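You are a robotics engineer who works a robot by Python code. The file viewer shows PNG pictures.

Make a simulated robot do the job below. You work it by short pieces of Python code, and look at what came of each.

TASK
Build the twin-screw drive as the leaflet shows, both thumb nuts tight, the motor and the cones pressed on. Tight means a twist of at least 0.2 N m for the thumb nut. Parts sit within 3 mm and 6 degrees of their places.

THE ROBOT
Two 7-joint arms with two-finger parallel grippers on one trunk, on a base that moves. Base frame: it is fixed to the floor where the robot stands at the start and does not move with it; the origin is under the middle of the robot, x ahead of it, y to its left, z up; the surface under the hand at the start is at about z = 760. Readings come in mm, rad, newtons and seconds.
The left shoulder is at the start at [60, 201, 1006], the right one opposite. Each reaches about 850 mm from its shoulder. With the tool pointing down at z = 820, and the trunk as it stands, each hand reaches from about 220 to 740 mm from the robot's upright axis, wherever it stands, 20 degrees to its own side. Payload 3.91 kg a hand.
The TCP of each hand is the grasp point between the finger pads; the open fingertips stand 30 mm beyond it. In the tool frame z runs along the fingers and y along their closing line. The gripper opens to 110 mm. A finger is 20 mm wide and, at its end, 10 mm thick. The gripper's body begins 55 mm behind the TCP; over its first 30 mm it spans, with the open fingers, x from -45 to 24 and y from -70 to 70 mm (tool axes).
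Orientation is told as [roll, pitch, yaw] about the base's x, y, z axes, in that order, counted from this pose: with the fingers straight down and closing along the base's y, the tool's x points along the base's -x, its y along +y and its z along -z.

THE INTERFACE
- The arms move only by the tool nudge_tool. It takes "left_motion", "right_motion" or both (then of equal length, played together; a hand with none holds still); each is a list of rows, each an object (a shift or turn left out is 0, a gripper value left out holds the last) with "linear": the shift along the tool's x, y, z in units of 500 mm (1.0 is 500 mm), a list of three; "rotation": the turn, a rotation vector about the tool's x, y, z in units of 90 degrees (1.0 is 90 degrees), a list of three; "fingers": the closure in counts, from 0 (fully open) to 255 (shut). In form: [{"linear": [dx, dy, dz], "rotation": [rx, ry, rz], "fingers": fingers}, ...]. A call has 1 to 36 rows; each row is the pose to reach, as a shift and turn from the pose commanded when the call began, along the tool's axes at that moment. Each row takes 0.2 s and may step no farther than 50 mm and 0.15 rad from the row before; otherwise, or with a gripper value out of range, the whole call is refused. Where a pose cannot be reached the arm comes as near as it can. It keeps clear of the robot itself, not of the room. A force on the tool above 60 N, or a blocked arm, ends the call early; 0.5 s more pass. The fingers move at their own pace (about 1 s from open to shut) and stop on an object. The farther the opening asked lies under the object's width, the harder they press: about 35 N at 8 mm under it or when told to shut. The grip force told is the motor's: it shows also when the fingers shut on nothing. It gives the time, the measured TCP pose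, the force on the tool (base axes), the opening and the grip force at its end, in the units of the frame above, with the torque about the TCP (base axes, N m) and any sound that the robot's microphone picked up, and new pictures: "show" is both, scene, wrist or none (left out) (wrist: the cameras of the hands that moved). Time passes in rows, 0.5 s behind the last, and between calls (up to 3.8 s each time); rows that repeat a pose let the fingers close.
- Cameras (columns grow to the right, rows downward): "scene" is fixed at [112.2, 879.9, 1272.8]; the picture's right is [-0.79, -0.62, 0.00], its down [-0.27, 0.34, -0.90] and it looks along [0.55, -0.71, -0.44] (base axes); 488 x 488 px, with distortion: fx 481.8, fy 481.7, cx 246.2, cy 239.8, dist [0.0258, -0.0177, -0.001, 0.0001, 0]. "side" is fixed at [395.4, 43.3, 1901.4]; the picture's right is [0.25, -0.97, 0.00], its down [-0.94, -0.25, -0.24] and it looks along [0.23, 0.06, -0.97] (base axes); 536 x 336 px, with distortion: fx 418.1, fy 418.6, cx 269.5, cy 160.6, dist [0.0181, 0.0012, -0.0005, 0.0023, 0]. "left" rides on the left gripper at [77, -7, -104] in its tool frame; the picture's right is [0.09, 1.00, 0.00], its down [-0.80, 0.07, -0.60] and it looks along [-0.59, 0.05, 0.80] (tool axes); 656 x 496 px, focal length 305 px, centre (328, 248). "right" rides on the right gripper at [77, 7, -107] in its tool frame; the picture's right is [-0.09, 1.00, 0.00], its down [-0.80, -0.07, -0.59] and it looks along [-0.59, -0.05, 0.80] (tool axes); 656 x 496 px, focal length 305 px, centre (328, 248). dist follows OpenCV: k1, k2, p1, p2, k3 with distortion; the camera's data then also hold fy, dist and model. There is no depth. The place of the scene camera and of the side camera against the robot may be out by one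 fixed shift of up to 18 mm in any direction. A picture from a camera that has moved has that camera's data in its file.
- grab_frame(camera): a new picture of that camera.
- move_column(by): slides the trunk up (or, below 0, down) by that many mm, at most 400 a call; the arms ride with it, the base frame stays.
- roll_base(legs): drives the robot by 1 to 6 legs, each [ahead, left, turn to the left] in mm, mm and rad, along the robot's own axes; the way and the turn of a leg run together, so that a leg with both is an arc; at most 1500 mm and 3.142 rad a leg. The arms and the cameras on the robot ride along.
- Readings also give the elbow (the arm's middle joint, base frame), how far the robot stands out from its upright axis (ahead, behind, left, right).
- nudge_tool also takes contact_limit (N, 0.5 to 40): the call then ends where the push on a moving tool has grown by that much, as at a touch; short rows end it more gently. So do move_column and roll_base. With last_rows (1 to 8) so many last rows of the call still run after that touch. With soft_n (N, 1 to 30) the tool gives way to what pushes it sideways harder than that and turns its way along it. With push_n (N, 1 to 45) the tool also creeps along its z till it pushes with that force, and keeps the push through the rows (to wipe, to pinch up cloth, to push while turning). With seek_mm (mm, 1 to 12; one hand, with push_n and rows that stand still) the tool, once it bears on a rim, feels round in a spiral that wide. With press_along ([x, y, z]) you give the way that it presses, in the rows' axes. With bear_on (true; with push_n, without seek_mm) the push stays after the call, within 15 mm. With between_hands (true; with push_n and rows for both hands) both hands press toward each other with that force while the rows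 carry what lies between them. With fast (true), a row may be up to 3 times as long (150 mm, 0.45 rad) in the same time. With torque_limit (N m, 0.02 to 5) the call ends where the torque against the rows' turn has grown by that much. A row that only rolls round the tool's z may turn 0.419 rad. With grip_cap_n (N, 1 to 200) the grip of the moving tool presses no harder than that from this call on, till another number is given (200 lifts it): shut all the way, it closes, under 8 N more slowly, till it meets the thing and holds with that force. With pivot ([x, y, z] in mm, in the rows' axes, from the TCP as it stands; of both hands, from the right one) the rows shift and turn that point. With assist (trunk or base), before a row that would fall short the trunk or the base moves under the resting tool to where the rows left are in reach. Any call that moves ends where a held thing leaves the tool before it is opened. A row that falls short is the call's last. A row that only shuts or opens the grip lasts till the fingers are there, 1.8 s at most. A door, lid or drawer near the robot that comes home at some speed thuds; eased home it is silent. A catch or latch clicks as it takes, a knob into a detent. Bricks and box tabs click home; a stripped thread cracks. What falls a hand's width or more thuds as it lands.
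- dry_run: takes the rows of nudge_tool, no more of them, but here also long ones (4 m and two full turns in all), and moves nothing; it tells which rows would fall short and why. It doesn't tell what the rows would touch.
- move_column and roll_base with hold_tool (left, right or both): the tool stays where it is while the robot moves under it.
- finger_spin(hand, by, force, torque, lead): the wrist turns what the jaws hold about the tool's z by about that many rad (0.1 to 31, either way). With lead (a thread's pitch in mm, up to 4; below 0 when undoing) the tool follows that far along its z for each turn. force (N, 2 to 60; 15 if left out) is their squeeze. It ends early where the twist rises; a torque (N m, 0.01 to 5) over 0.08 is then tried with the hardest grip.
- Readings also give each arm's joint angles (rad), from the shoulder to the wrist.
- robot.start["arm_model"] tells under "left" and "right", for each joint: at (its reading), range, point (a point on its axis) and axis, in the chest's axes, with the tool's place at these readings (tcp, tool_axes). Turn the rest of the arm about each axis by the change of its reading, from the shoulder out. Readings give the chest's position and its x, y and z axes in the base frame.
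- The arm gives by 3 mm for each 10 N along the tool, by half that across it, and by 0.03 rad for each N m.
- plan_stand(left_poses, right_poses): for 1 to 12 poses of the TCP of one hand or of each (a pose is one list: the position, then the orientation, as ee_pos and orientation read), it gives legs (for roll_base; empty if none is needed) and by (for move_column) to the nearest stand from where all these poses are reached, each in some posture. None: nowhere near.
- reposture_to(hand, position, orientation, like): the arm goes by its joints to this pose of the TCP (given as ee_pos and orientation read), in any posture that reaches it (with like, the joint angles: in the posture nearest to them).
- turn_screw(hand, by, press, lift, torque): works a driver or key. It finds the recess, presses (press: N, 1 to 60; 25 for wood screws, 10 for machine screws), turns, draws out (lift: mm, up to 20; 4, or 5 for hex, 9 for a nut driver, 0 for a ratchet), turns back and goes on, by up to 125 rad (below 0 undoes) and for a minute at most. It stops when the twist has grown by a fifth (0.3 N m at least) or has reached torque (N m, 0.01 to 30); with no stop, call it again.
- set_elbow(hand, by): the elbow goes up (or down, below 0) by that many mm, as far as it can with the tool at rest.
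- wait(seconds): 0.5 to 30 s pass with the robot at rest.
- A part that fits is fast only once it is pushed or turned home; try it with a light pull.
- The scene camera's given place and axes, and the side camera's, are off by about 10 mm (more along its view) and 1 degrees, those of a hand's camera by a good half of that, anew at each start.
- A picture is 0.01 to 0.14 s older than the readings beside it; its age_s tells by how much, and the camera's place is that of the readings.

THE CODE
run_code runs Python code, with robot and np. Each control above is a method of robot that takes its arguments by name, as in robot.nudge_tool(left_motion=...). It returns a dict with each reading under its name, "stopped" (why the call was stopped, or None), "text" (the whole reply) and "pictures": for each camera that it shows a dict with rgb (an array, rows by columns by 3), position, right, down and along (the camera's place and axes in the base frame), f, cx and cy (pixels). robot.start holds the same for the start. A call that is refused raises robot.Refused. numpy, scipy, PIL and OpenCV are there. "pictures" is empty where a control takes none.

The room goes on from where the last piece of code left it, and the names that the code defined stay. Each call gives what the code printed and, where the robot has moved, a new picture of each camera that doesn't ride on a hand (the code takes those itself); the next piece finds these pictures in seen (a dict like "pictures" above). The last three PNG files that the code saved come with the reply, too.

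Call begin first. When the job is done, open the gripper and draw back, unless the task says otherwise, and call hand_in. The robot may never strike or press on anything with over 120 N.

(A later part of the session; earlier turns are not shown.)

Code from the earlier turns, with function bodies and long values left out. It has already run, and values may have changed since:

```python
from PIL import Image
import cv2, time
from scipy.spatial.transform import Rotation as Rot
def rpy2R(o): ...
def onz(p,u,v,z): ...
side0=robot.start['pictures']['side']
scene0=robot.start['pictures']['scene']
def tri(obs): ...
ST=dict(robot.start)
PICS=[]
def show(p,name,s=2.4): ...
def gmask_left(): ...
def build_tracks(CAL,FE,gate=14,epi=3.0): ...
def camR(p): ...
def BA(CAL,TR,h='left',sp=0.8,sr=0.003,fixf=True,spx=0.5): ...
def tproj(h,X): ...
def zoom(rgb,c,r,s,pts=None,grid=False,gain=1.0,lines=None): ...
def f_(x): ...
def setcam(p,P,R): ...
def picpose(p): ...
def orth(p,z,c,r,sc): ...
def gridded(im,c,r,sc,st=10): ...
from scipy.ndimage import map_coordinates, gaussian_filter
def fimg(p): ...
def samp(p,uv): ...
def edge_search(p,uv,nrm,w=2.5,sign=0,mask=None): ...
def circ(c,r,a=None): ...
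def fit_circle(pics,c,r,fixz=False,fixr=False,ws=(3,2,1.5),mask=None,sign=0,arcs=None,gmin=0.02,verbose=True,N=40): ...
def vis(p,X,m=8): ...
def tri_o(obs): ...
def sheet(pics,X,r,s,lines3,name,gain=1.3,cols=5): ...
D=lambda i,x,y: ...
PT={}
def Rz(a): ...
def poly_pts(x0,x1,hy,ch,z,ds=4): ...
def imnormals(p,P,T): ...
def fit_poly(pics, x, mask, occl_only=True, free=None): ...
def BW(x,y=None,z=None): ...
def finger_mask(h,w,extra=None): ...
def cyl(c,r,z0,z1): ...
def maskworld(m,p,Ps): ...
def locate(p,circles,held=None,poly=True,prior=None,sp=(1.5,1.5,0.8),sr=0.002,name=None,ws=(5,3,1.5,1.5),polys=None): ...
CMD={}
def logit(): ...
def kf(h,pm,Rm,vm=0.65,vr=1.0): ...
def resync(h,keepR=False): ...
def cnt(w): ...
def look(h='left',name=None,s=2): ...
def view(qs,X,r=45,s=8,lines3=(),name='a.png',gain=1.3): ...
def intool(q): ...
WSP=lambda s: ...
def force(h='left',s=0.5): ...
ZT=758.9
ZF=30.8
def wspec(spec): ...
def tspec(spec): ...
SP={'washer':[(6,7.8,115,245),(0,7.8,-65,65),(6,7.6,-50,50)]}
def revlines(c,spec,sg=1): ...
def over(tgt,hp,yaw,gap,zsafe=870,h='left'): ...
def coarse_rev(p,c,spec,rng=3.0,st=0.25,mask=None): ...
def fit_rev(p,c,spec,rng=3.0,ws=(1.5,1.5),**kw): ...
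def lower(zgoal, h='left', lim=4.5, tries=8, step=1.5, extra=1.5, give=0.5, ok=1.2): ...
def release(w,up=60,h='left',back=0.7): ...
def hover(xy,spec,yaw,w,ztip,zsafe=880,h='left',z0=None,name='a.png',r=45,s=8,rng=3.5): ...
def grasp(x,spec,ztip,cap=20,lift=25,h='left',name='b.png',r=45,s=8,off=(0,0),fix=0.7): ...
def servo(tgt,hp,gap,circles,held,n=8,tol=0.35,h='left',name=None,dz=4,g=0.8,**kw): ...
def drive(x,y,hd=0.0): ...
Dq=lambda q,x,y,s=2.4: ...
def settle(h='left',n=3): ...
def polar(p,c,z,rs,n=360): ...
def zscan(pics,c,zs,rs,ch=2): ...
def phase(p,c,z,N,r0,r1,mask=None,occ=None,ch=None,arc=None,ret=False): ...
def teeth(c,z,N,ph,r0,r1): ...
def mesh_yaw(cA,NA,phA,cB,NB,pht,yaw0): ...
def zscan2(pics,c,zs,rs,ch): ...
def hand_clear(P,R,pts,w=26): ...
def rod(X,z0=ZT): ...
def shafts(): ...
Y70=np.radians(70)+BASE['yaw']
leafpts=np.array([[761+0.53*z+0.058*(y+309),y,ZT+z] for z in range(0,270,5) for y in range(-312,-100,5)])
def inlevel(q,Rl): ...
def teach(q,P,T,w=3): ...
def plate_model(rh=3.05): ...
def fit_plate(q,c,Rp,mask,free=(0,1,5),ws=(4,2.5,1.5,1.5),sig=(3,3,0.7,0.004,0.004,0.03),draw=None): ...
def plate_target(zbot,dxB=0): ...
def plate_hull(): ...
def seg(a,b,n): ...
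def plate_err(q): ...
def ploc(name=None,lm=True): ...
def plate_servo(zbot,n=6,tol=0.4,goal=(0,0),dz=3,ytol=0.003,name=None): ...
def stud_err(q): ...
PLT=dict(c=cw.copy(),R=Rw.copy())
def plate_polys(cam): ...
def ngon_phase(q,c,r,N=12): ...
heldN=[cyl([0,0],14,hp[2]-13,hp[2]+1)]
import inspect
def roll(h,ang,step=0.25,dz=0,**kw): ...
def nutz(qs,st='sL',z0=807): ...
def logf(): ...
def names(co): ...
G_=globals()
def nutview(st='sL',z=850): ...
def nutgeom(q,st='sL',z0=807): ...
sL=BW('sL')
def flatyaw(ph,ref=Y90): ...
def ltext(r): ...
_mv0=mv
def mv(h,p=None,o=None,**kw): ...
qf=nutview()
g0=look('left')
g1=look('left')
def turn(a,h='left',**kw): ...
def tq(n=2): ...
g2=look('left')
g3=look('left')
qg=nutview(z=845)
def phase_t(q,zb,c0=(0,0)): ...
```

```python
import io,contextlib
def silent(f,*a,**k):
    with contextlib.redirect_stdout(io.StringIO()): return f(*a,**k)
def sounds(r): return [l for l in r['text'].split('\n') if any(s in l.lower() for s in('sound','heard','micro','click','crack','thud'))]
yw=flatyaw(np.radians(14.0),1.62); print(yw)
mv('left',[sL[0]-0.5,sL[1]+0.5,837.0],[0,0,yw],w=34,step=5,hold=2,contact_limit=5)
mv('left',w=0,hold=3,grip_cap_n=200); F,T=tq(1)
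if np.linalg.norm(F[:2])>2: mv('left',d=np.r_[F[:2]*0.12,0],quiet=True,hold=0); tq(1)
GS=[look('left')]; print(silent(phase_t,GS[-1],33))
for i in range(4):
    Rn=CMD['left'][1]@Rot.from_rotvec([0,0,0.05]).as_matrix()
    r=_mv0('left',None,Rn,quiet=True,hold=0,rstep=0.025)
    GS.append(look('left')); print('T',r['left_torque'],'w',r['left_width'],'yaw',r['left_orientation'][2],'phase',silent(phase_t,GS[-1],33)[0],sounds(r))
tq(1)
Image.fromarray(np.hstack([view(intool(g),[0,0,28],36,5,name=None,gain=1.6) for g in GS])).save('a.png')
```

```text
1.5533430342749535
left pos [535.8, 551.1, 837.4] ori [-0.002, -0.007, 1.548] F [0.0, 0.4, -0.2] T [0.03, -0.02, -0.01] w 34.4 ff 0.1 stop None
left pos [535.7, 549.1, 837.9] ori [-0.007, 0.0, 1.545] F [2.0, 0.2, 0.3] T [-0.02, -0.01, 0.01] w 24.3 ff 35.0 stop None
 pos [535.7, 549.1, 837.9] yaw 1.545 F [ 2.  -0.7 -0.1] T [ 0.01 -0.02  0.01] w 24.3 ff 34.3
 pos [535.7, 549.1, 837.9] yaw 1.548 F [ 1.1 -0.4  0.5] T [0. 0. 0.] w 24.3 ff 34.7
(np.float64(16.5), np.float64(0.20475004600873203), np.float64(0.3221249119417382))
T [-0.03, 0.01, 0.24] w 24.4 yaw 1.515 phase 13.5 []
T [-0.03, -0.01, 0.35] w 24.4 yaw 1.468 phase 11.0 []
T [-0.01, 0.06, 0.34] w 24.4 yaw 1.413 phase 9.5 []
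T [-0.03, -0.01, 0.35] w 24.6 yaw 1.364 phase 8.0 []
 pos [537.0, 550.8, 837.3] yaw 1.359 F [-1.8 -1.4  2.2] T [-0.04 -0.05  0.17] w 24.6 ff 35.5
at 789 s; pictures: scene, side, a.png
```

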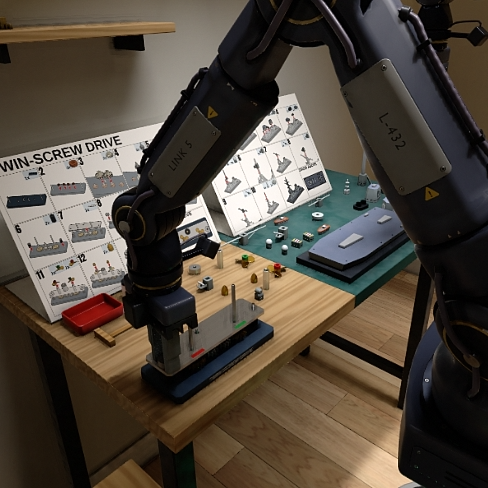

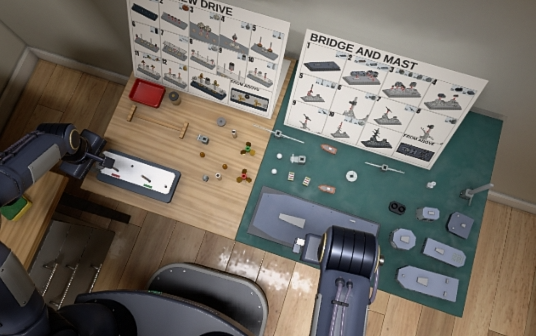

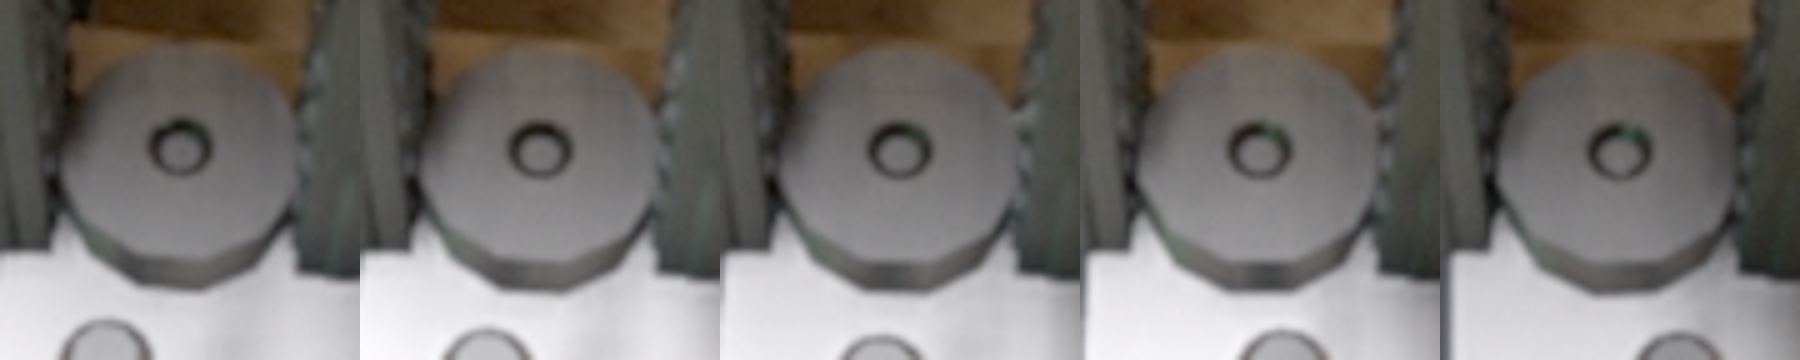

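```python
mv('left',w=42,hold=3,quiet=True)
mv('left',d=[0,0,115],step=20,quiet=True,hold=0)
print(PT['nutB'],PT['motor'])
xB=hover(PT['nutB'][:2],SP['nut'],Y70,46,20,zsafe=950)
qh=PICS[-1]; phB=ngon_phase(qh,xB+[0,0,11.5],12.6); print(xB,np.degrees(phB[0]),phB[1]); show(qh,'b.png')
```

```text
[747.36446699 284.43940174 770.61448919  12.8008346 ] [777.85525972 429.23222132 796.15135691  13.30007625]
left pos [747.5, 284.6, 807.4] ori [0.001, 0.0, 1.169] F [0.5, 0.4, 0.6] T [0.01, 0.03, -0.02] w 46.4 ff 0.0 stop None
  rev [747.84 284.39 758.9 ] n 89 / 90 med 0.38
[747.84270492 284.39111086 758.9       ] -0.26553051784930704 0.13772066547053963
at 796 s; pictures: scene, side, a.png, b.png
```

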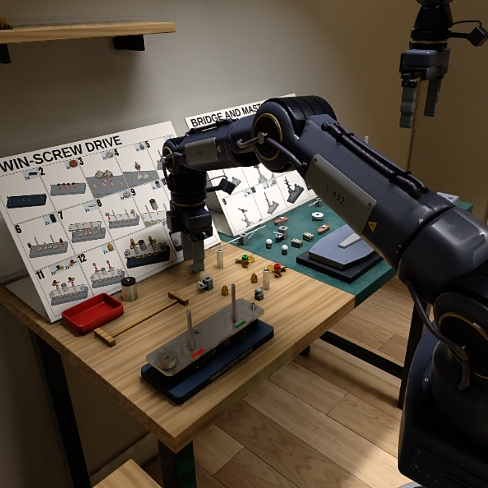

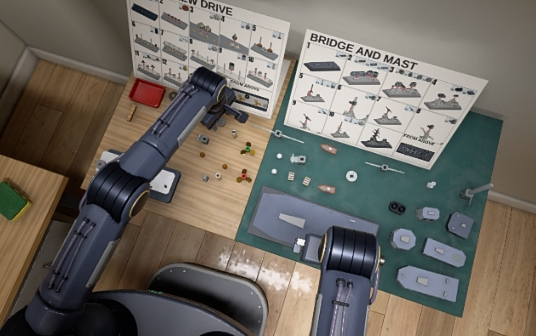

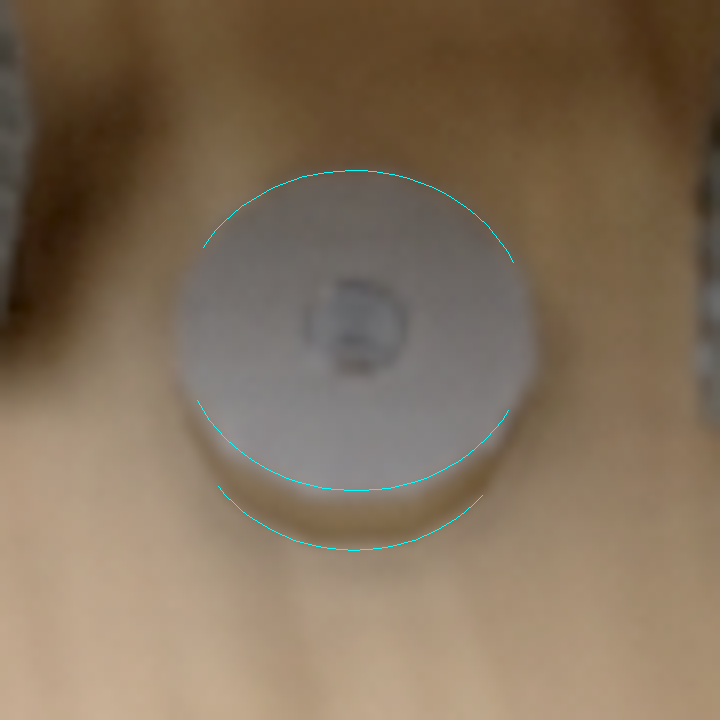

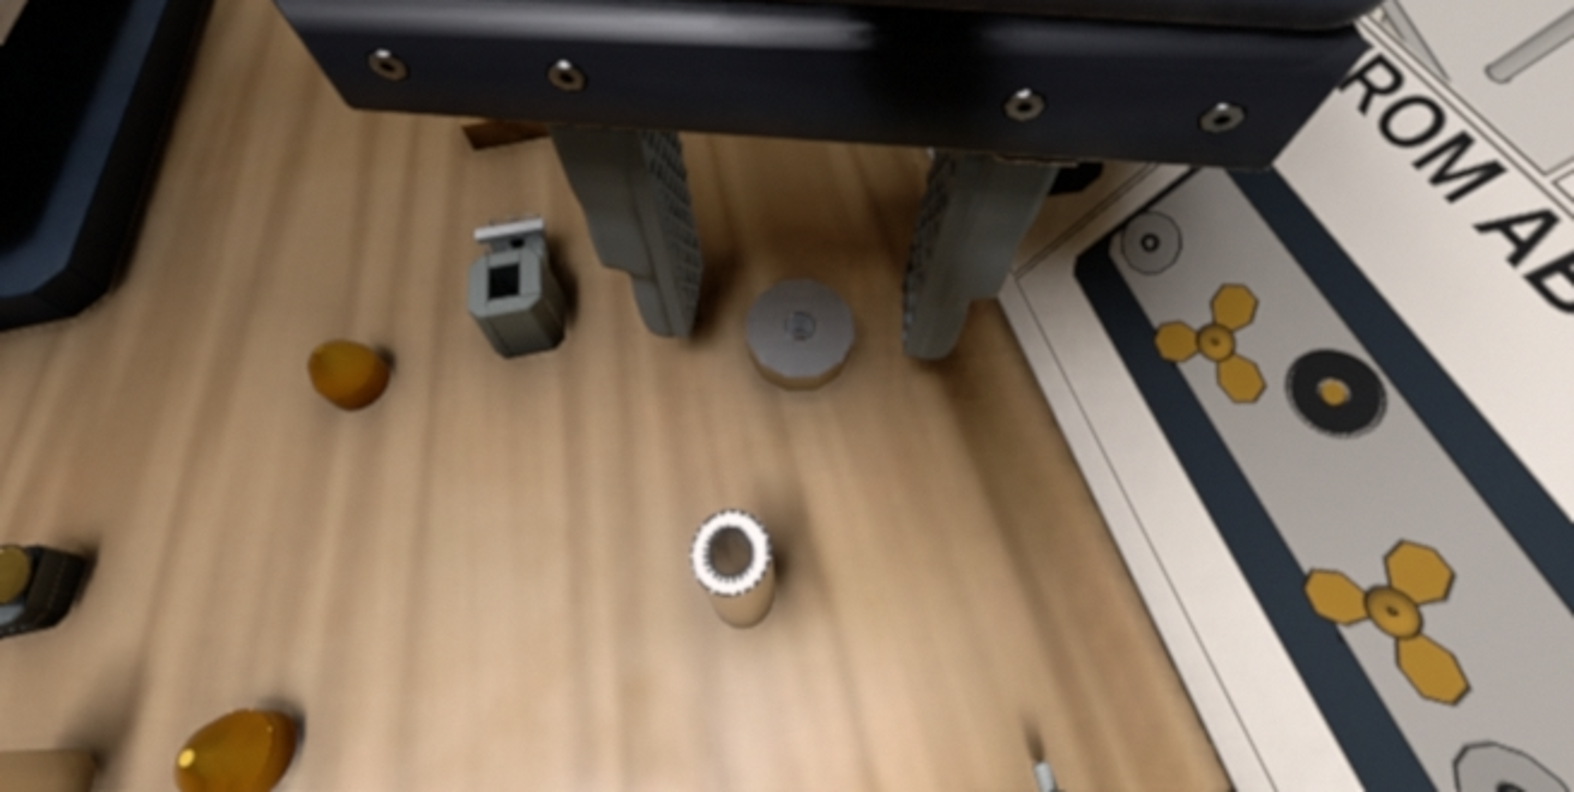

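```python
print([k for k in G_ if 'leaf' in k.lower() or k.startswith('LF') or k.startswith('LP')])
# leaflet corners from the two fixed cameras
for a_,b_ in [((52,323),(137,75)),((221,243),(268,117))]:
    try: print(tri([seen['scene'],seen['side']],[a_,b_]))
    except Exception as e: print(e)
Image.fromarray(np.hstack([cv2.resize(side0['rgb'][:200,100:330],None,fx=4,fy=4,interpolation=cv2.INTER_CUBIC),cv2.resize(scene0['rgb'][130-20:330-20,:250],None,fx=4,fy=4,interpolation=cv2.INTER_CUBIC)])).save('a.png')
```

```text
['rect_leaf', 'leafpts']
tri() takes 1 positional argument but 2 were given
tri() takes 1 positional argument but 2 were given
at 796 s; pictures: a.png
```

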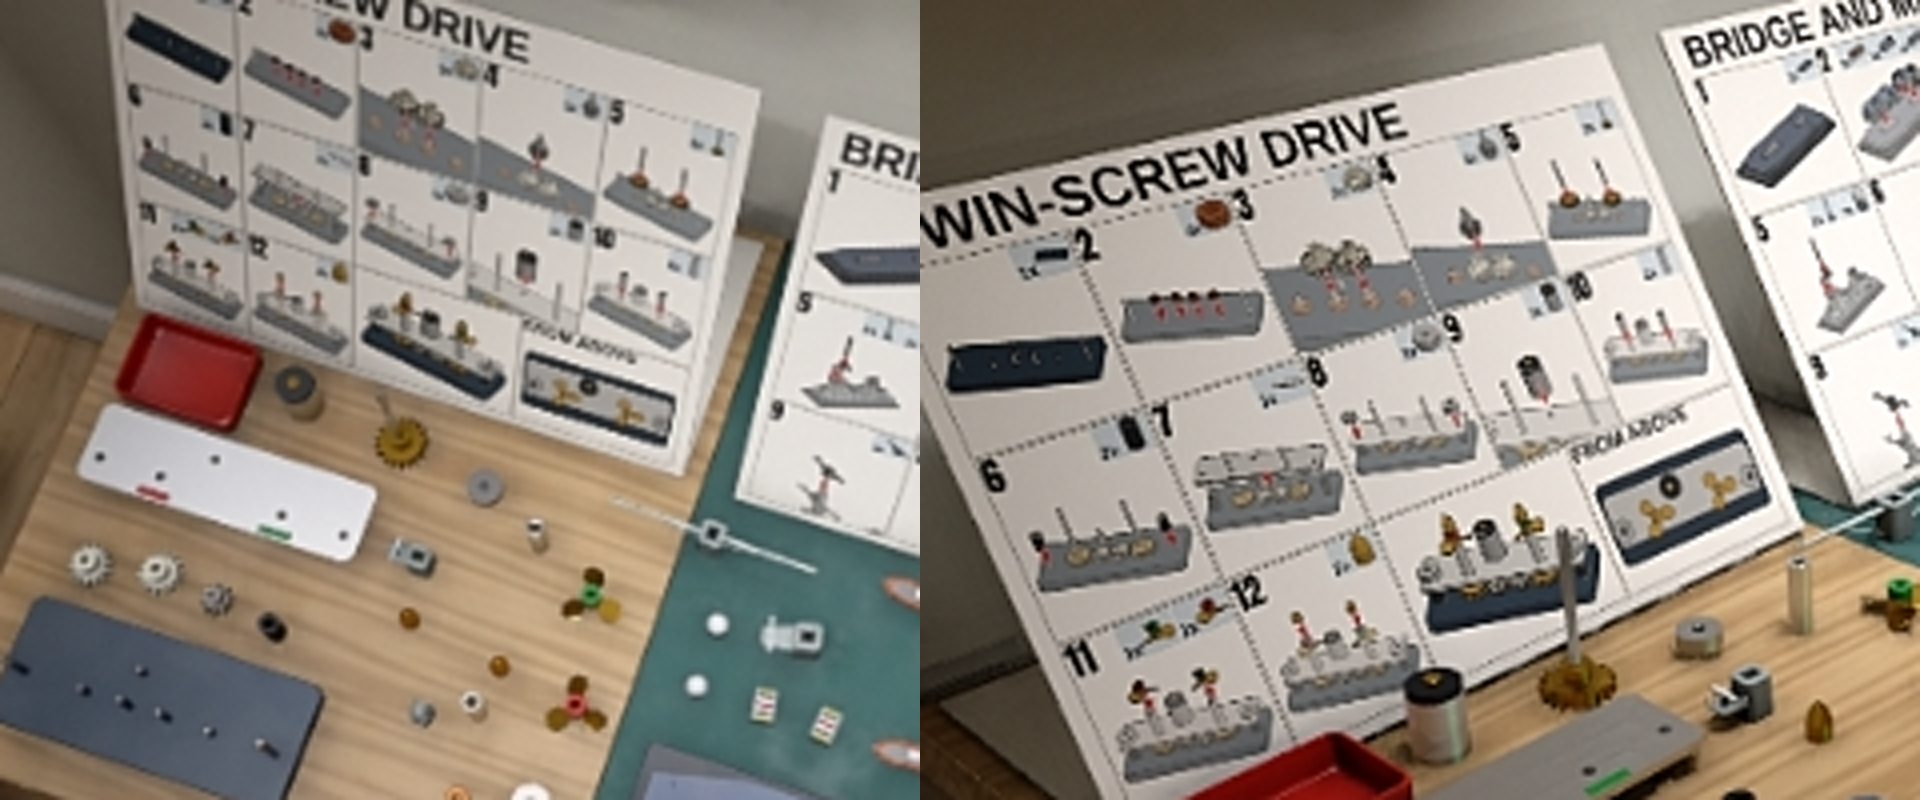

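```python
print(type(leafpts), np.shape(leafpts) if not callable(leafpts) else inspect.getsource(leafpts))
sc=lambda x,y:(scene0,(x-920)/4-0.375,y/4+110-0.375); sd=lambda x,y:(side0,x/4+100-0.375,y/4-0.375)
TR=tri([sc(1602,44),sd(760,91)]); BR=tri([sc(1803,532),sd(683,474)]); BL=tri([(scene0,52,323),sd(139,308)]); print(TR,BR,BL)
lf=np.array([BR[0]+(BL[0]-BR[0])*a+(TR[0]-BR[0])*b for a in np.linspace(0,1,80) for b in np.linspace(0,1,80)])
for nm,xy,zt in [('nutB',(747.8,284.4),3),('motor',(777.9,429.2),20)]:
    for yd in (-15,0,15,45,75,90):
        print(nm,yd,hand_clear(np.r_[xy,ZT+ZF+zt],rpy2R([0,0,np.radians(yd)]),lf,w=40))
```

```text
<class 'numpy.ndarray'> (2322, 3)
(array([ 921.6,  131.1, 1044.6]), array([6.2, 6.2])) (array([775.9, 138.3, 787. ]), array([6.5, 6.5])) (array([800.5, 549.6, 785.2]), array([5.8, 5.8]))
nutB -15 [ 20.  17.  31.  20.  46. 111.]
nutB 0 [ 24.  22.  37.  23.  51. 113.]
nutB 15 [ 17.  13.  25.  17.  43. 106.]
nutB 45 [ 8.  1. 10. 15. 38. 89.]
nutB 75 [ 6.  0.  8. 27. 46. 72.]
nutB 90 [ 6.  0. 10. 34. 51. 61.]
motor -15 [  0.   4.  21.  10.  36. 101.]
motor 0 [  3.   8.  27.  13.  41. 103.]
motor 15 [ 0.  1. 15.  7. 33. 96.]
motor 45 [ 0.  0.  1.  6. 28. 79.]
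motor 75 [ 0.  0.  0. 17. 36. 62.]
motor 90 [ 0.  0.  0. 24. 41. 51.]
at 796 s; pictures: none, as the robot has not moved
```

```python
print(leafpts.min(0),leafpts.max(0)); A_=np.c_[np.ones(len(leafpts)),leafpts[:,1]-300,leafpts[:,2]-ZT]; print(np.linalg.lstsq(A_,leafpts[:,0],rcond=None)[0])
for x_,y_ in [(1003,292),(1090,500),(1230,785)]:
    print(onz(*Dq(qh,x_,y_),ZT))
for nm,xy,zt in [('nutB',(747.8,284.4),3),('motor',(777.9,429.2),20)]:
    for yd in (-15,0,15,45,75,90):
        print(nm,yd,hand_clear(np.r_[xy,ZT+ZF+zt],rpy2R([0,0,np.radians(yd)]),leafpts,w=40))
```

```text
[ 760.826 -312.     758.9  ] [ 913.456 -102.    1023.9  ]
[7.96322e+02 5.80000e-02 5.30000e-01]
[803.71992617 282.32136461 758.9       ]
[797.08569288 229.62287008 758.9       ]
[794.41757864 178.89493511 758.9       ]
nutB -15 [355. 350. 329. 342. 341. 389.]
nutB 0 [357. 351. 331. 352. 348. 379.]
nutB 15 [356. 350. 332. 357. 354. 371.]
nutB 45 [358. 352. 330. 364. 339. 324.]
nutB 75 [368. 365. 348. 379. 341. 289.]
nutB 90 [375. 373. 362. 388. 348. 284.]
motor -15 [499. 493. 470. 486. 482. 525.]
motor 0 [501. 495. 474. 496. 490. 515.]
motor 15 [499. 493. 472. 499. 490. 504.]
motor 45 [502. 497. 473. 507. 477. 453.]
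motor 75 [513. 509. 492. 522. 482. 425.]
motor 90 [520. 518. 506. 531. 490. 424.]
at 796 s; pictures: none, as the robot has not moved
```

```python
lf=np.array([[800+0.055*(y_-284)+0.52*z_,y_,ZT+z_] for y_ in np.arange(140,570,3) for z_ in np.arange(0,265,3)])
for nm,xy,zt in [('nutB',(747.8,284.4),3),('motor',(777.9,429.2),20)]:
    for yd in (-15,0,15,45,75,90):
        print(nm,yd,hand_clear(np.r_[xy,ZT+ZF+zt],rpy2R([0,0,np.radians(yd)]),lf,w=40))
yw=flatyaw(phB[0],Y70); print(np.degrees(yw))
mv('left',None,[0,0,yw],w=36,hold=2)
hp=grasp(xB,SP['nut'],2.9,cap=25,lift=25); print(hp,ST['left_width'])
```

```text
nutB -15 [ 35.  40.  54.  43.  68. 135.]
nutB 0 [ 40.  45.  62.  47.  73. 137.]
nutB 15 [ 32.  37.  50.  41.  66. 130.]
nutB 45 [ 23.  27.  34.  39.  60. 113.]
nutB 75 [21. 25. 32. 51. 68. 95.]
nutB 90 [22. 26. 34. 58. 73. 84.]
motor -15 [ 21.  29.  43.  31.  57. 123.]
motor 0 [ 25.  33.  50.  35.  62. 125.]
motor 15 [ 18.  26.  38.  29.  54. 118.]
motor 45 [  9.  15.  22.  27.  48. 101.]
motor 75 [ 8. 13. 20. 39. 57. 84.]
motor 90 [ 9. 14. 22. 47. 62. 72.]
74.7344694821507
left pos [748.0, 285.0, 807.0] ori [0.005, -0.002, 1.3] F [0.0, 0.4, 0.0] T [0.0, -0.01, -0.01] w 35.5 ff 0.1 stop None
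left pos [747.4, 285.3, 792.3] ori [0.005, -0.002, 1.298] F [0.8, -0.5, -0.8] T [0.02, 0.03, 0.02] w 35.5 ff 0.0 stop None
  rev [ 1.39  0.58 33.45] n 88 / 90 med 0.49
  rev [ 0.24  0.17 33.7 ] n 90 / 90 med 0.49
left pos [746.1, 284.3, 793.7] ori [-0.002, 0.004, 1.308] F [-0.3, 0.0, 0.4] T [0.01, -0.02, -0.03] w 24.5 ff 23.6 stop None
  rev [ 0.33  0.1  33.84] n 88 / 90 med 0.42
left pos [745.6, 284.5, 818.8] ori [0.0, 0.004, 1.308] F [0.2, -0.5, -0.3] T [-0.01, -0.01, 0.03] w 24.5 ff 24.3 stop None
  rev [ 0.46  0.07 33.84] n 86 / 90 med 0.3
[ 0.39246986  0.08300396 33.83777977] 24.5
at 803 s; pictures: scene, side, b.png
```

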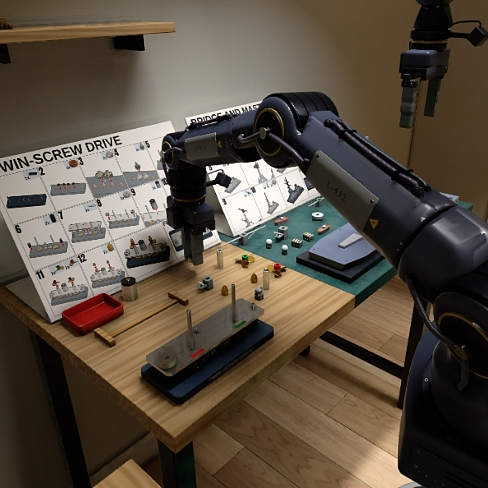

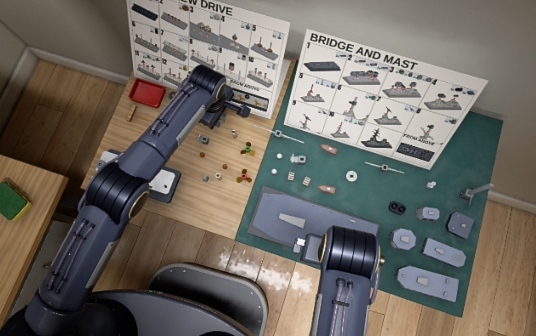

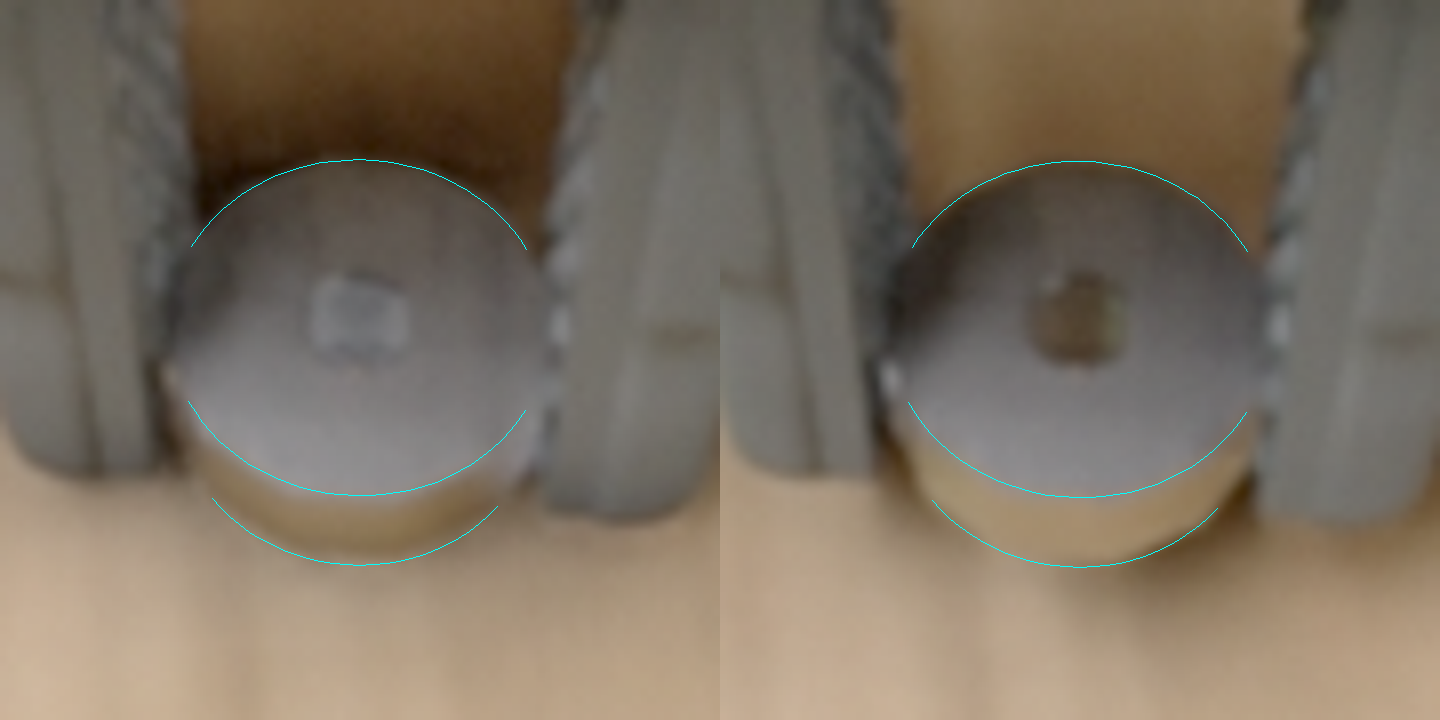

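```python
sR=BW('sR')
over(sR,hp,Y70,32,zsafe=945)
q=look('left'); print(np.shape(heldN), np.min(heldN,0),np.max(heldN,0))
ql=locate(q,[],heldN,prior=CMD['left'],sr=0.004,polys=plate_polys(q['position']),name='b.png'); print(ql['fit'],ql['dx'])
view(ql,sR,45,8,lines3=[circ(sR,2.0,np.linspace(0,2*np.pi,30)),circ(sR-[0,0,1],3,np.linspace(0,2*np.pi,30)),circ(np.r_[sR[:2],803.3],3.3,np.linspace(0,2*np.pi,30))],name='a.png')
```

```text
-1.11069468e+01  2.07240962e+01]
 [ 9.89949494e+00 -9.89949494e+00  2.07240962e+01]
 [ 1.11069468e+01 -8.52266001e+00  2.07240962e+01]
 [ 1.21243557e+01 -7.00000000e+00  2.07240962e+01]
 [ 1.29343135e+01 -5.35756805e+00  2.07240962e+01]
 [ 1.35229616e+01 -3.62346663e+00  2.07240962e+01]
 [ 1.38802281e+01 -1.82736669e+00  2.07240962e+01]
 [ 1.40000000e+01 -3.42901104e-15  2.07240962e+01]
 [ 1.40000000e+01  0.00000000e+00  3.47240962e+01]
 [ 1.38802281e+01  1.82736669e+00  3.47240962e+01]
 [ 1.35229616e+01  3.62346663e+00  3.47240962e+01]
 [ 1.29343135e+01  5.35756805e+00  3.47240962e+01]
 [ 1.21243557e+01  7.00000000e+00  3.47240962e+01]
 [ 1.11069468e+01  8.52266001e+00  3.47240962e+01]
 [ 9.89949494e+00  9.89949494e+00  3.47240962e+01]
 [ 8.52266001e+00  1.11069468e+01  3.47240962e+01]
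 [ 7.00000000e+00  1.21243557e+01  3.47240962e+01]
 [ 5.35756805e+00  1.29343135e+01  3.47240962e+01]
 [ 3.62346663e+00  1.35229616e+01  3.47240962e+01]
 [ 1.82736669e+00  1.38802281e+01  3.47240962e+01]
 [ 8.57252759e-16  1.40000000e+01  3.47240962e+01]
 [-1.82736669e+00  1.38802281e+01  3.47240962e+01]
 [-3.62346663e+00  1.35229616e+01  3.47240962e+01]
 [-5.35756805e+00  1.29343135e+01  3.47240962e+01]
 [-7.00000000e+00  1.21243557e+01  3.47240962e+01]
 [-8.52266001e+00  1.11069468e+01  3.47240962e+01]
 [-9.89949494e+00  9.89949494e+00  3.47240962e+01]
 [-1.11069468e+01  8.52266001e+00  3.47240962e+01]
 [-1.21243557e+01  7.00000000e+00  3.47240962e+01]
 [-1.29343135e+01  5.35756805e+00  3.47240962e+01]
 [-1.35229616e+01  3.62346663e+00  3.47240962e+01]
 [-1.38802281e+01  1.82736669e+00  3.47240962e+01]
 [-1.40000000e+01  1.71450552e-15  3.47240962e+01]
 [-1.38802281e+01 -1.82736669e+00  3.47240962e+01]
 [-1.35229616e+01 -3.62346663e+00  3.47240962e+01]
 [-1.29343135e+01 -5.35756805e+00  3.47240962e+01]
 [-1.21243557e+01 -7.00000000e+00  3.47240962e+01]
 [-1.11069468e+01 -8.52266001e+00  3.47240962e+01]
 [-9.89949494e+00 -9.89949494e+00  3.47240962e+01]
 [-8.52266001e+00 -1.11069468e+01  3.47240962e+01]
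 [-7.00000000e+00 -1.21243557e+01  3.47240962e+01]
 [-5.35756805e+00 -1.29343135e+01  3.47240962e+01]
 [-3.62346663e+00 -1.35229616e+01  3.47240962e+01]
 [-1.82736669e+00 -1.38802281e+01  3.47240962e+01]
 [-2.57175828e-15 -1.40000000e+01  3.47240962e+01]
 [ 1.82736669e+00 -1.38802281e+01  3.47240962e+01]
 [ 3.62346663e+00 -1.35229616e+01  3.47240962e+01]
 [ 5.35756805e+00 -1.29343135e+01  3.47240962e+01]
 [ 7.00000000e+00 -1.21243557e+01  3.47240962e+01]
 [ 8.52266001e+00 -1.11069468e+01  3.47240962e+01]
 [ 9.89949494e+00 -9.89949494e+00  3.47240962e+01]
 [ 1.11069468e+01 -8.52266001e+00  3.47240962e+01]
 [ 1.21243557e+01 -7.00000000e+00  3.47240962e+01]
 [ 1.29343135e+01 -5.35756805e+00  3.47240962e+01]
 [ 1.35229616e+01 -3.62346663e+00  3.47240962e+01]
 [ 1.38802281e+01 -1.82736669e+00  3.47240962e+01]
 [ 1.40000000e+01 -3.42901104e-15  3.47240962e+01]] [[ 1.40000000e+01  0.00000000e+00  2.07240962e+01]
 [ 1.38802281e+01  1.82736669e+00  2.07240962e+01]
 [ 1.35229616e+01  3.62346663e+00  2.07240962e+01]
 [ 1.29343135e+01  5.35756805e+00  2.07240962e+01]
 [ 1.21243557e+01  7.00000000e+00  2.07240962e+01]
 [ 1.11069468e+01  8.52266001e+00  2.07240962e+01]
 [ 9.89949494e+00  9.89949494e+00  2.07240962e+01]
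 [ 8.52266001e+00  1.11069468e+01  2.07240962e+01]
 [ 7.00000000e+00  1.21243557e+01  2.07240962e+01]
 [ 5.35756805e+00  1.29343135e+01  2.07240962e+01]
 [ 3.62346663e+00  1.35229616e+01  2.07240962e+01]
 [ 1.82736669e+00  1.38802281e+01  2.07240962e+01]
 [ 8.57252759e-16  1.40000000e+01  2.07240962e+01]
 [-1.82736669e+00  1.38802281e+01  2.07240962e+01]
 [-3.62346663e+00  1.35229616e+01  2.07240962e+01]
 [-5.35756805e+00  1.29343135e+01  2.07240962e+01]
 [-7.00000000e+00  1.21243557e+01  2.07240962e+01]
 [-8.52266001e+00  1.11069468e+01  2.07240962e+01]
 [-9.89949494e+00  9.89949494e+00  2.07240962e+01]
 [-1.11069468e+01  8.52266001e+00  2.07240962e+01]
 [-1.21243557e+01  7.00000000e+00  2.07240962e+01]
 [-1.29343135e+01  5.35756805e+00  2.07240962e+01]
 [-1.35229616e+01  3.62346663e+00  2.07240962e+01]
 [-1.38802281e+01  1.82736669e+00  2.07240962e+01]
 [-1.40000000e+01  1.71450552e-15  2.07240962e+01]
 [-1.38802281e+01 -1.82736669e+00  2.07240962e+01]
 [-1.35229616e+01 -3.62346663e+00  2.07240962e+01]
 [-1.29343135e+01 -5.35756805e+00  2.07240962e+01]
 [-1.21243557e+01 -7.00000000e+00  2.07240962e+01]
 [-1.11069468e+01 -8.52266001e+00  2.07240962e+01]
 [-9.89949494e+00 -9.89949494e+00  2.07240962e+01]
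 [-8.52266001e+00 -1.11069468e+01  2.07240962e+01]
 [-7.00000000e+00 -1.21243557e+01  2.07240962e+01]
 [-5.35756805e+00 -1.29343135e+01  2.07240962e+01]
 [-3.62346663e+00 -1.35229616e+01  2.07240962e+01]
 [-1.82736669e+00 -1.38802281e+01  2.07240962e+01]
 [-2.57175828e-15 -1.40000000e+01  2.07240962e+01]
 [ 1.82736669e+00 -1.38802281e+01  2.07240962e+01]
 [ 3.62346663e+00 -1.35229616e+01  2.07240962e+01]
 [ 5.35756805e+00 -1.29343135e+01  2.07240962e+01]
 [ 7.00000000e+00 -1.21243557e+01  2.07240962e+01]
 [ 8.52266001e+00 -1.11069468e+01  2.07240962e+01]
 [ 9.89949494e+00 -9.89949494e+00  2.07240962e+01]
 [ 1.11069468e+01 -8.52266001e+00  2.07240962e+01]
 [ 1.21243557e+01 -7.00000000e+00  2.07240962e+01]
 [ 1.29343135e+01 -5.35756805e+00  2.07240962e+01]
 [ 1.35229616e+01 -3.62346663e+00  2.07240962e+01]
 [ 1.38802281e+01 -1.82736669e+00  2.07240962e+01]
 [ 1.40000000e+01 -3.42901104e-15  2.07240962e+01]
 [ 1.40000000e+01  0.00000000e+00  3.47240962e+01]
 [ 1.38802281e+01  1.82736669e+00  3.47240962e+01]
 [ 1.35229616e+01  3.62346663e+00  3.47240962e+01]
 [ 1.29343135e+01  5.35756805e+00  3.47240962e+01]
 [ 1.21243557e+01  7.00000000e+00  3.47240962e+01]
 [ 1.11069468e+01  8.52266001e+00  3.47240962e+01]
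 [ 9.89949494e+00  9.89949494e+00  3.47240962e+01]
 [ 8.52266001e+00  1.11069468e+01  3.47240962e+01]
 [ 7.00000000e+00  1.21243557e+01  3.47240962e+01]
 [ 5.35756805e+00  1.29343135e+01  3.47240962e+01]
 [ 3.62346663e+00  1.35229616e+01  3.47240962e+01]
 [ 1.82736669e+00  1.38802281e+01  3.47240962e+01]
 [ 8.57252759e-16  1.40000000e+01  3.47240962e+01]
 [-1.82736669e+00  1.38802281e+01  3.47240962e+01]
 [-3.62346663e+00  1.35229616e+01  3.47240962e+01]
 [-5.35756805e+00  1.29343135e+01  3.47240962e+01]
 [-7.00000000e+00  1.21243557e+01  3.47240962e+01]
 [-8.52266001e+00  1.11069468e+01  3.47240962e+01]
 [-9.89949494e+00  9.89949494e+00  3.47240962e+01]
 [-1.11069468e+01  8.52266001e+00  3.47240962e+01]
 [-1.21243557e+01  7.00000000e+00  3.47240962e+01]
 [-1.29343135e+01  5.35756805e+00  3.47240962e+01]
 [-1.35229616e+01  3.62346663e+00  3.47240962e+01]
 [-1.38802281e+01  1.82736669e+00  3.47240962e+01]
 [-1.40000000e+01  1.71450552e-15  3.47240962e+01]
 [-1.38802281e+01 -1.82736669e+00  3.47240962e+01]
 [-1.35229616e+01 -3.62346663e+00  3.47240962e+01]
 [-1.29343135e+01 -5.35756805e+00  3.47240962e+01]
 [-1.21243557e+01 -7.00000000e+00  3.47240962e+01]
 [-1.11069468e+01 -8.52266001e+00  3.47240962e+01]
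 [-9.89949494e+00 -9.89949494e+00  3.47240962e+01]
 [-8.52266001e+00 -1.11069468e+01  3.47240962e+01]
 [-7.00000000e+00 -1.21243557e+01  3.47240962e+01]
 [-5.35756805e+00 -1.29343135e+01  3.47240962e+01]
 [-3.62346663e+00 -1.35229616e+01  3.47240962e+01]
 [-1.82736669e+00 -1.38802281e+01  3.47240962e+01]
 [-2.57175828e-15 -1.40000000e+01  3.47240962e+01]
 [ 1.82736669e+00 -1.38802281e+01  3.47240962e+01]
 [ 3.62346663e+00 -1.35229616e+01  3.47240962e+01]
 [ 5.35756805e+00 -1.29343135e+01  3.47240962e+01]
 [ 7.00000000e+00 -1.21243557e+01  3.47240962e+01]
 [ 8.52266001e+00 -1.11069468e+01  3.47240962e+01]
 [ 9.89949494e+00 -9.89949494e+00  3.47240962e+01]
 [ 1.11069468e+01 -8.52266001e+00  3.47240962e+01]
 [ 1.21243557e+01 -7.00000000e+00  3.47240962e+01]
 [ 1.29343135e+01 -5.35756805e+00  3.47240962e+01]
 [ 1.35229616e+01 -3.62346663e+00  3.47240962e+01]
 [ 1.38802281e+01 -1.82736669e+00  3.47240962e+01]
 [ 1.40000000e+01 -3.42901104e-15  3.47240962e+01]]
(21, 0.07) [ 1.03002954e-01  4.75065880e-01 -3.85920297e-02  3.72191056e-04
  2.12774997e-04  3.33751837e-04]
at 807 s; pictures: scene, side, b.png, a.png
```

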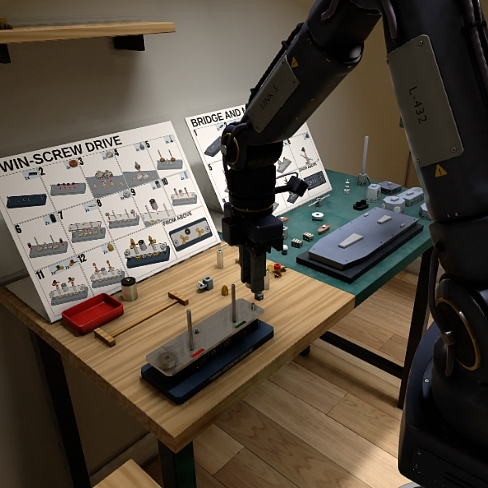

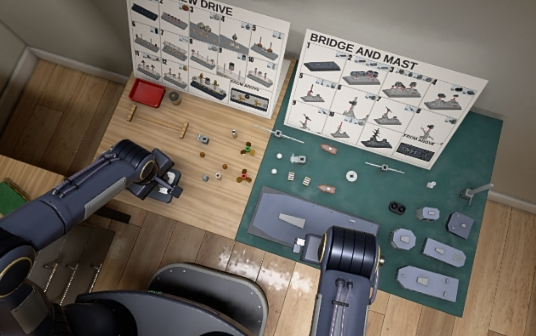

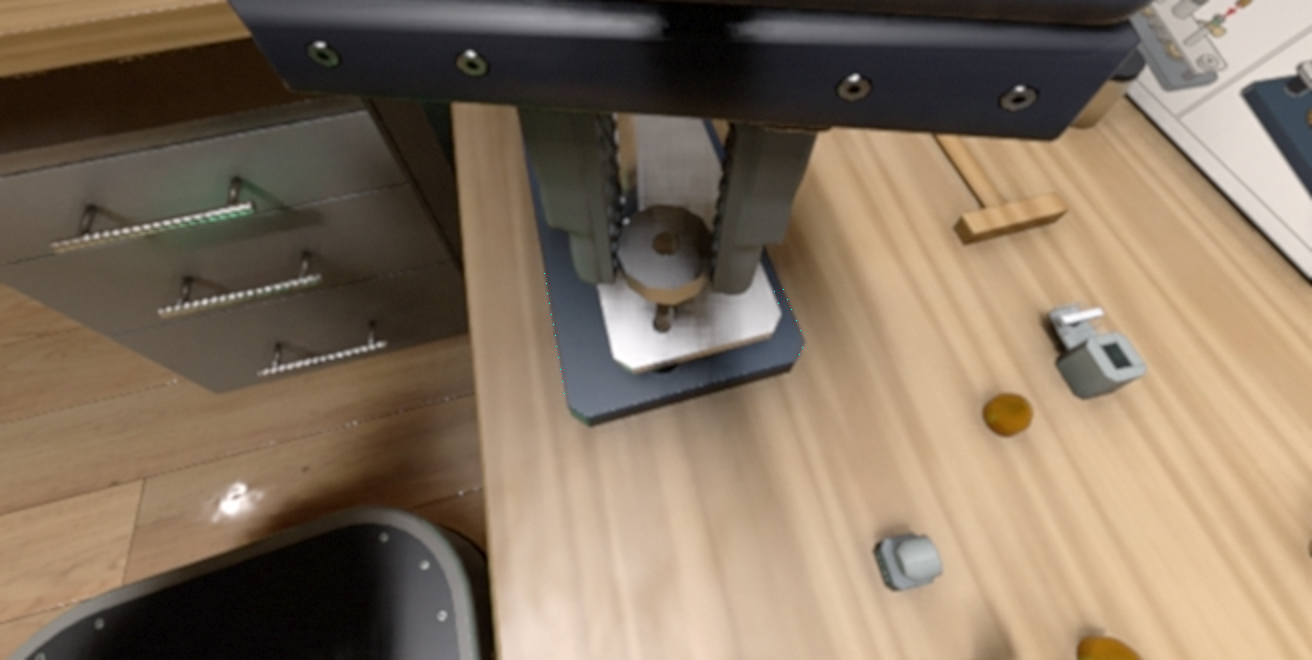

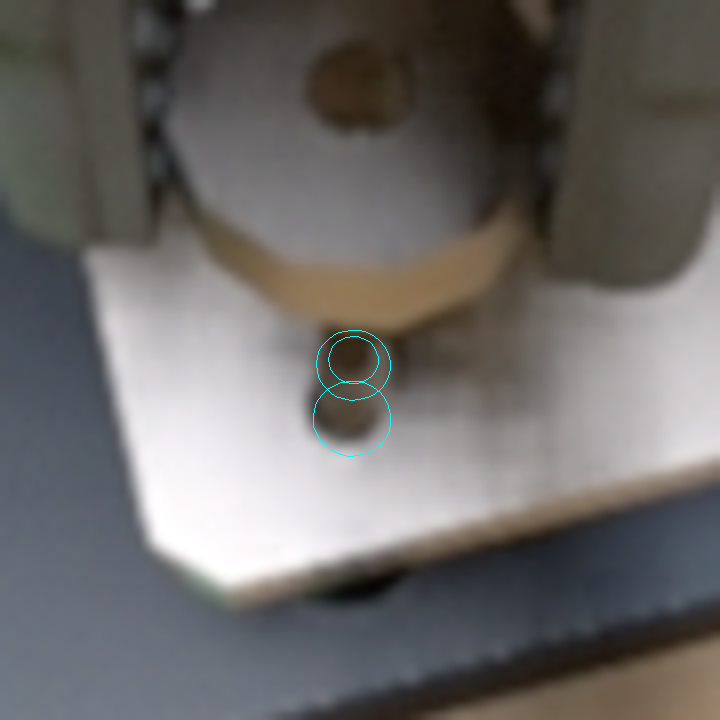

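```python
def plate_all(wg=0.8):
    Pp,Tp,I_,V_=poly_pts(-18.35,40.35,104.1,5.3,0)
    return [(Pp@PLT['R'].T+PLT['c'],Tp@PLT['R'].T,wg)]
def arc(c,r,a0,a1,cam,n=14):
    a=np.arctan2(cam[1]-c[1],cam[0]-c[0])+np.radians(np.linspace(a0,a1,n))
    return (circ(c,r,a),np.stack([-np.sin(a),np.cos(a),0*a],1),1.0)
AA=np.linspace(0,2*np.pi,40)
ql=locate(q,[],heldN,prior=CMD['left'],sr=0.004,polys=plate_all(),name='b.png',ws=(3,2,1.5,1.5)); print(ql['fit'],ql['dx'].round(4))
hole=np.r_[sR[:2],803.3]
view(ql,sR,55,8,lines3=[circ(sR,2.0,AA),circ(sR-[0,0,1],3,AA),circ(hole,3.3,AA),plate_all()[0][0]],name='a.png',gain=1.6)
```

```text
(48, 0.2) [ 4.453e-01 -1.710e-02  8.840e-02  3.000e-04  1.600e-03  6.000e-04]
at 807 s; pictures: b.png, a.png
```

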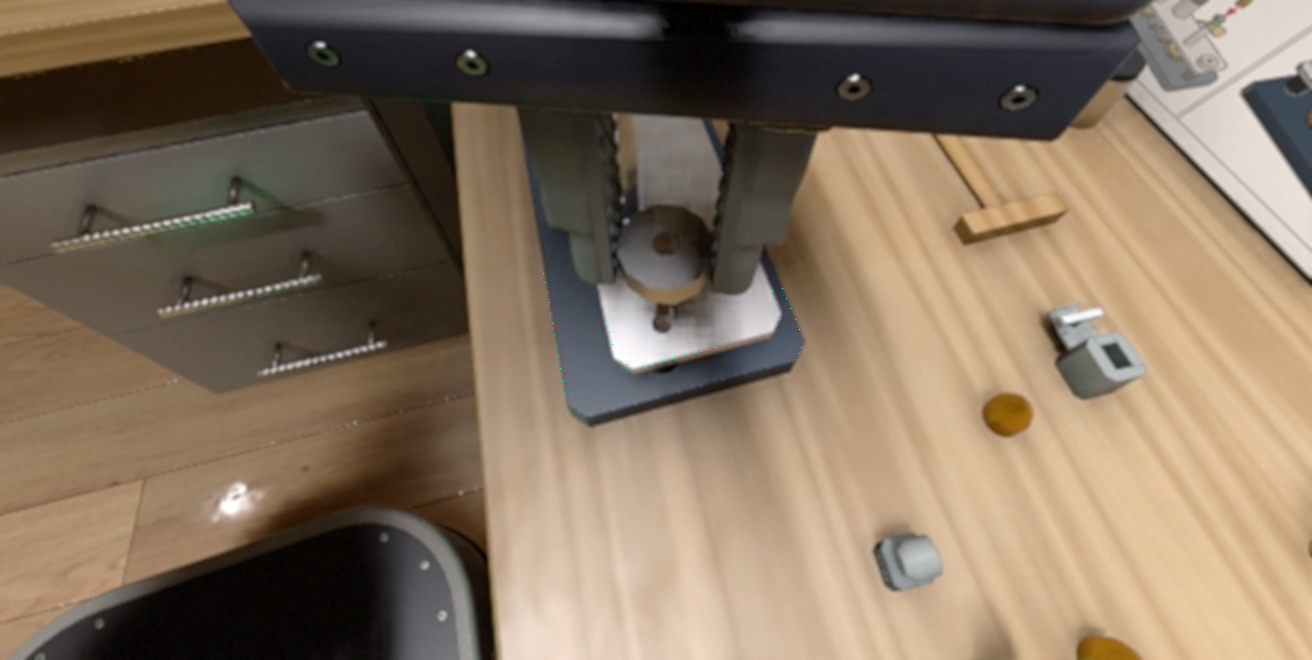

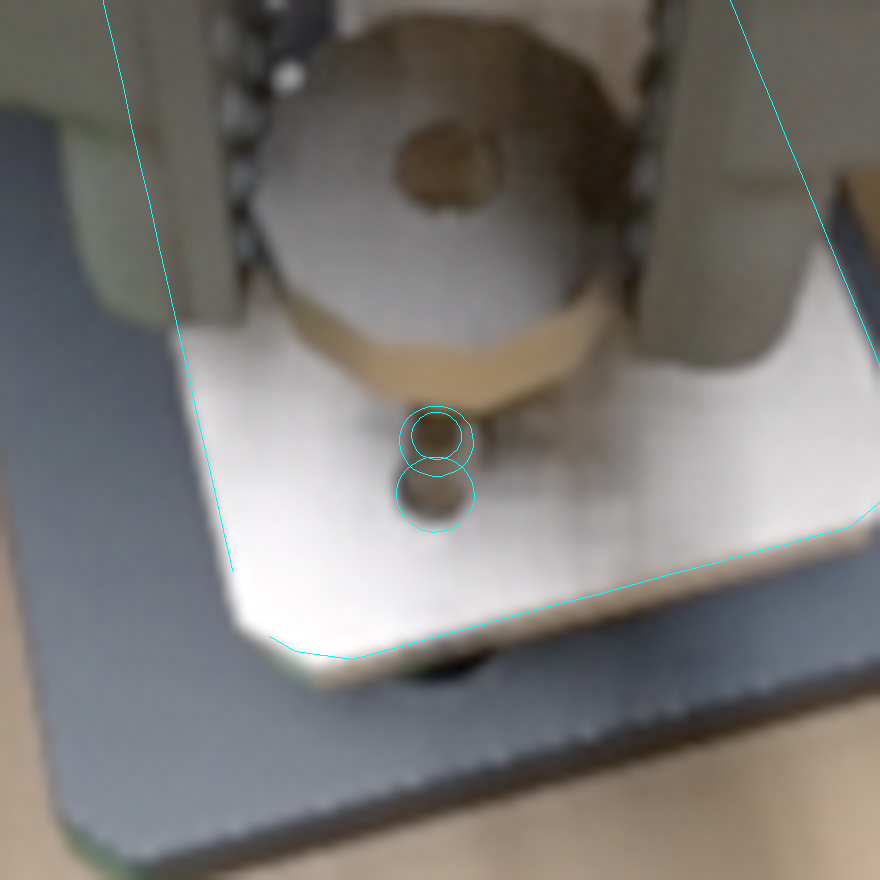

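```python
tg=sR+[0,0.4,0]
mv('left',d=[0,0,-18],step=10,quiet=True)
ql=servo(tg,hp,3,[],heldN,polys=plate_all(),ws=(3,2,1.5,1.5),name='b.png')
ok=lower(808.3+hp[2]); print(ok)
q=look('left'); view(intool(q),[0,0,28],55,8,name='a.png',gain=1.6)
```

```text
servo err [  0.5    0.96 -11.34] (36, 0.09) dx [-0.17 -0.14  0.09] tilt [ 1.0000e-03 -1.1000e-03  1.1641e+00]
 servo err [-0.08 -0.02 -7.83] (34, 0.13) dx [ 0.18 -0.    0.08] tilt [ 0.0012 -0.0017  1.1632]
 servo err [-0.77 -0.13 -3.91] (36, 0.1) dx [0.77 0.2  0.16] tilt [ 8.000e-04 -2.400e-03  1.163e+00]
 servo err [-0.03  0.06  0.35] (31, 0.06) dx [0.6  0.22 0.05] tilt [ 3.0000e-04 -2.8000e-03  1.1635e+00]
 lower: z 841.8 to go -0.3 F [ 0.4 -3.   0.9] stop w 24.3
True
at 813 s; pictures: scene, side, b.png, a.png
```

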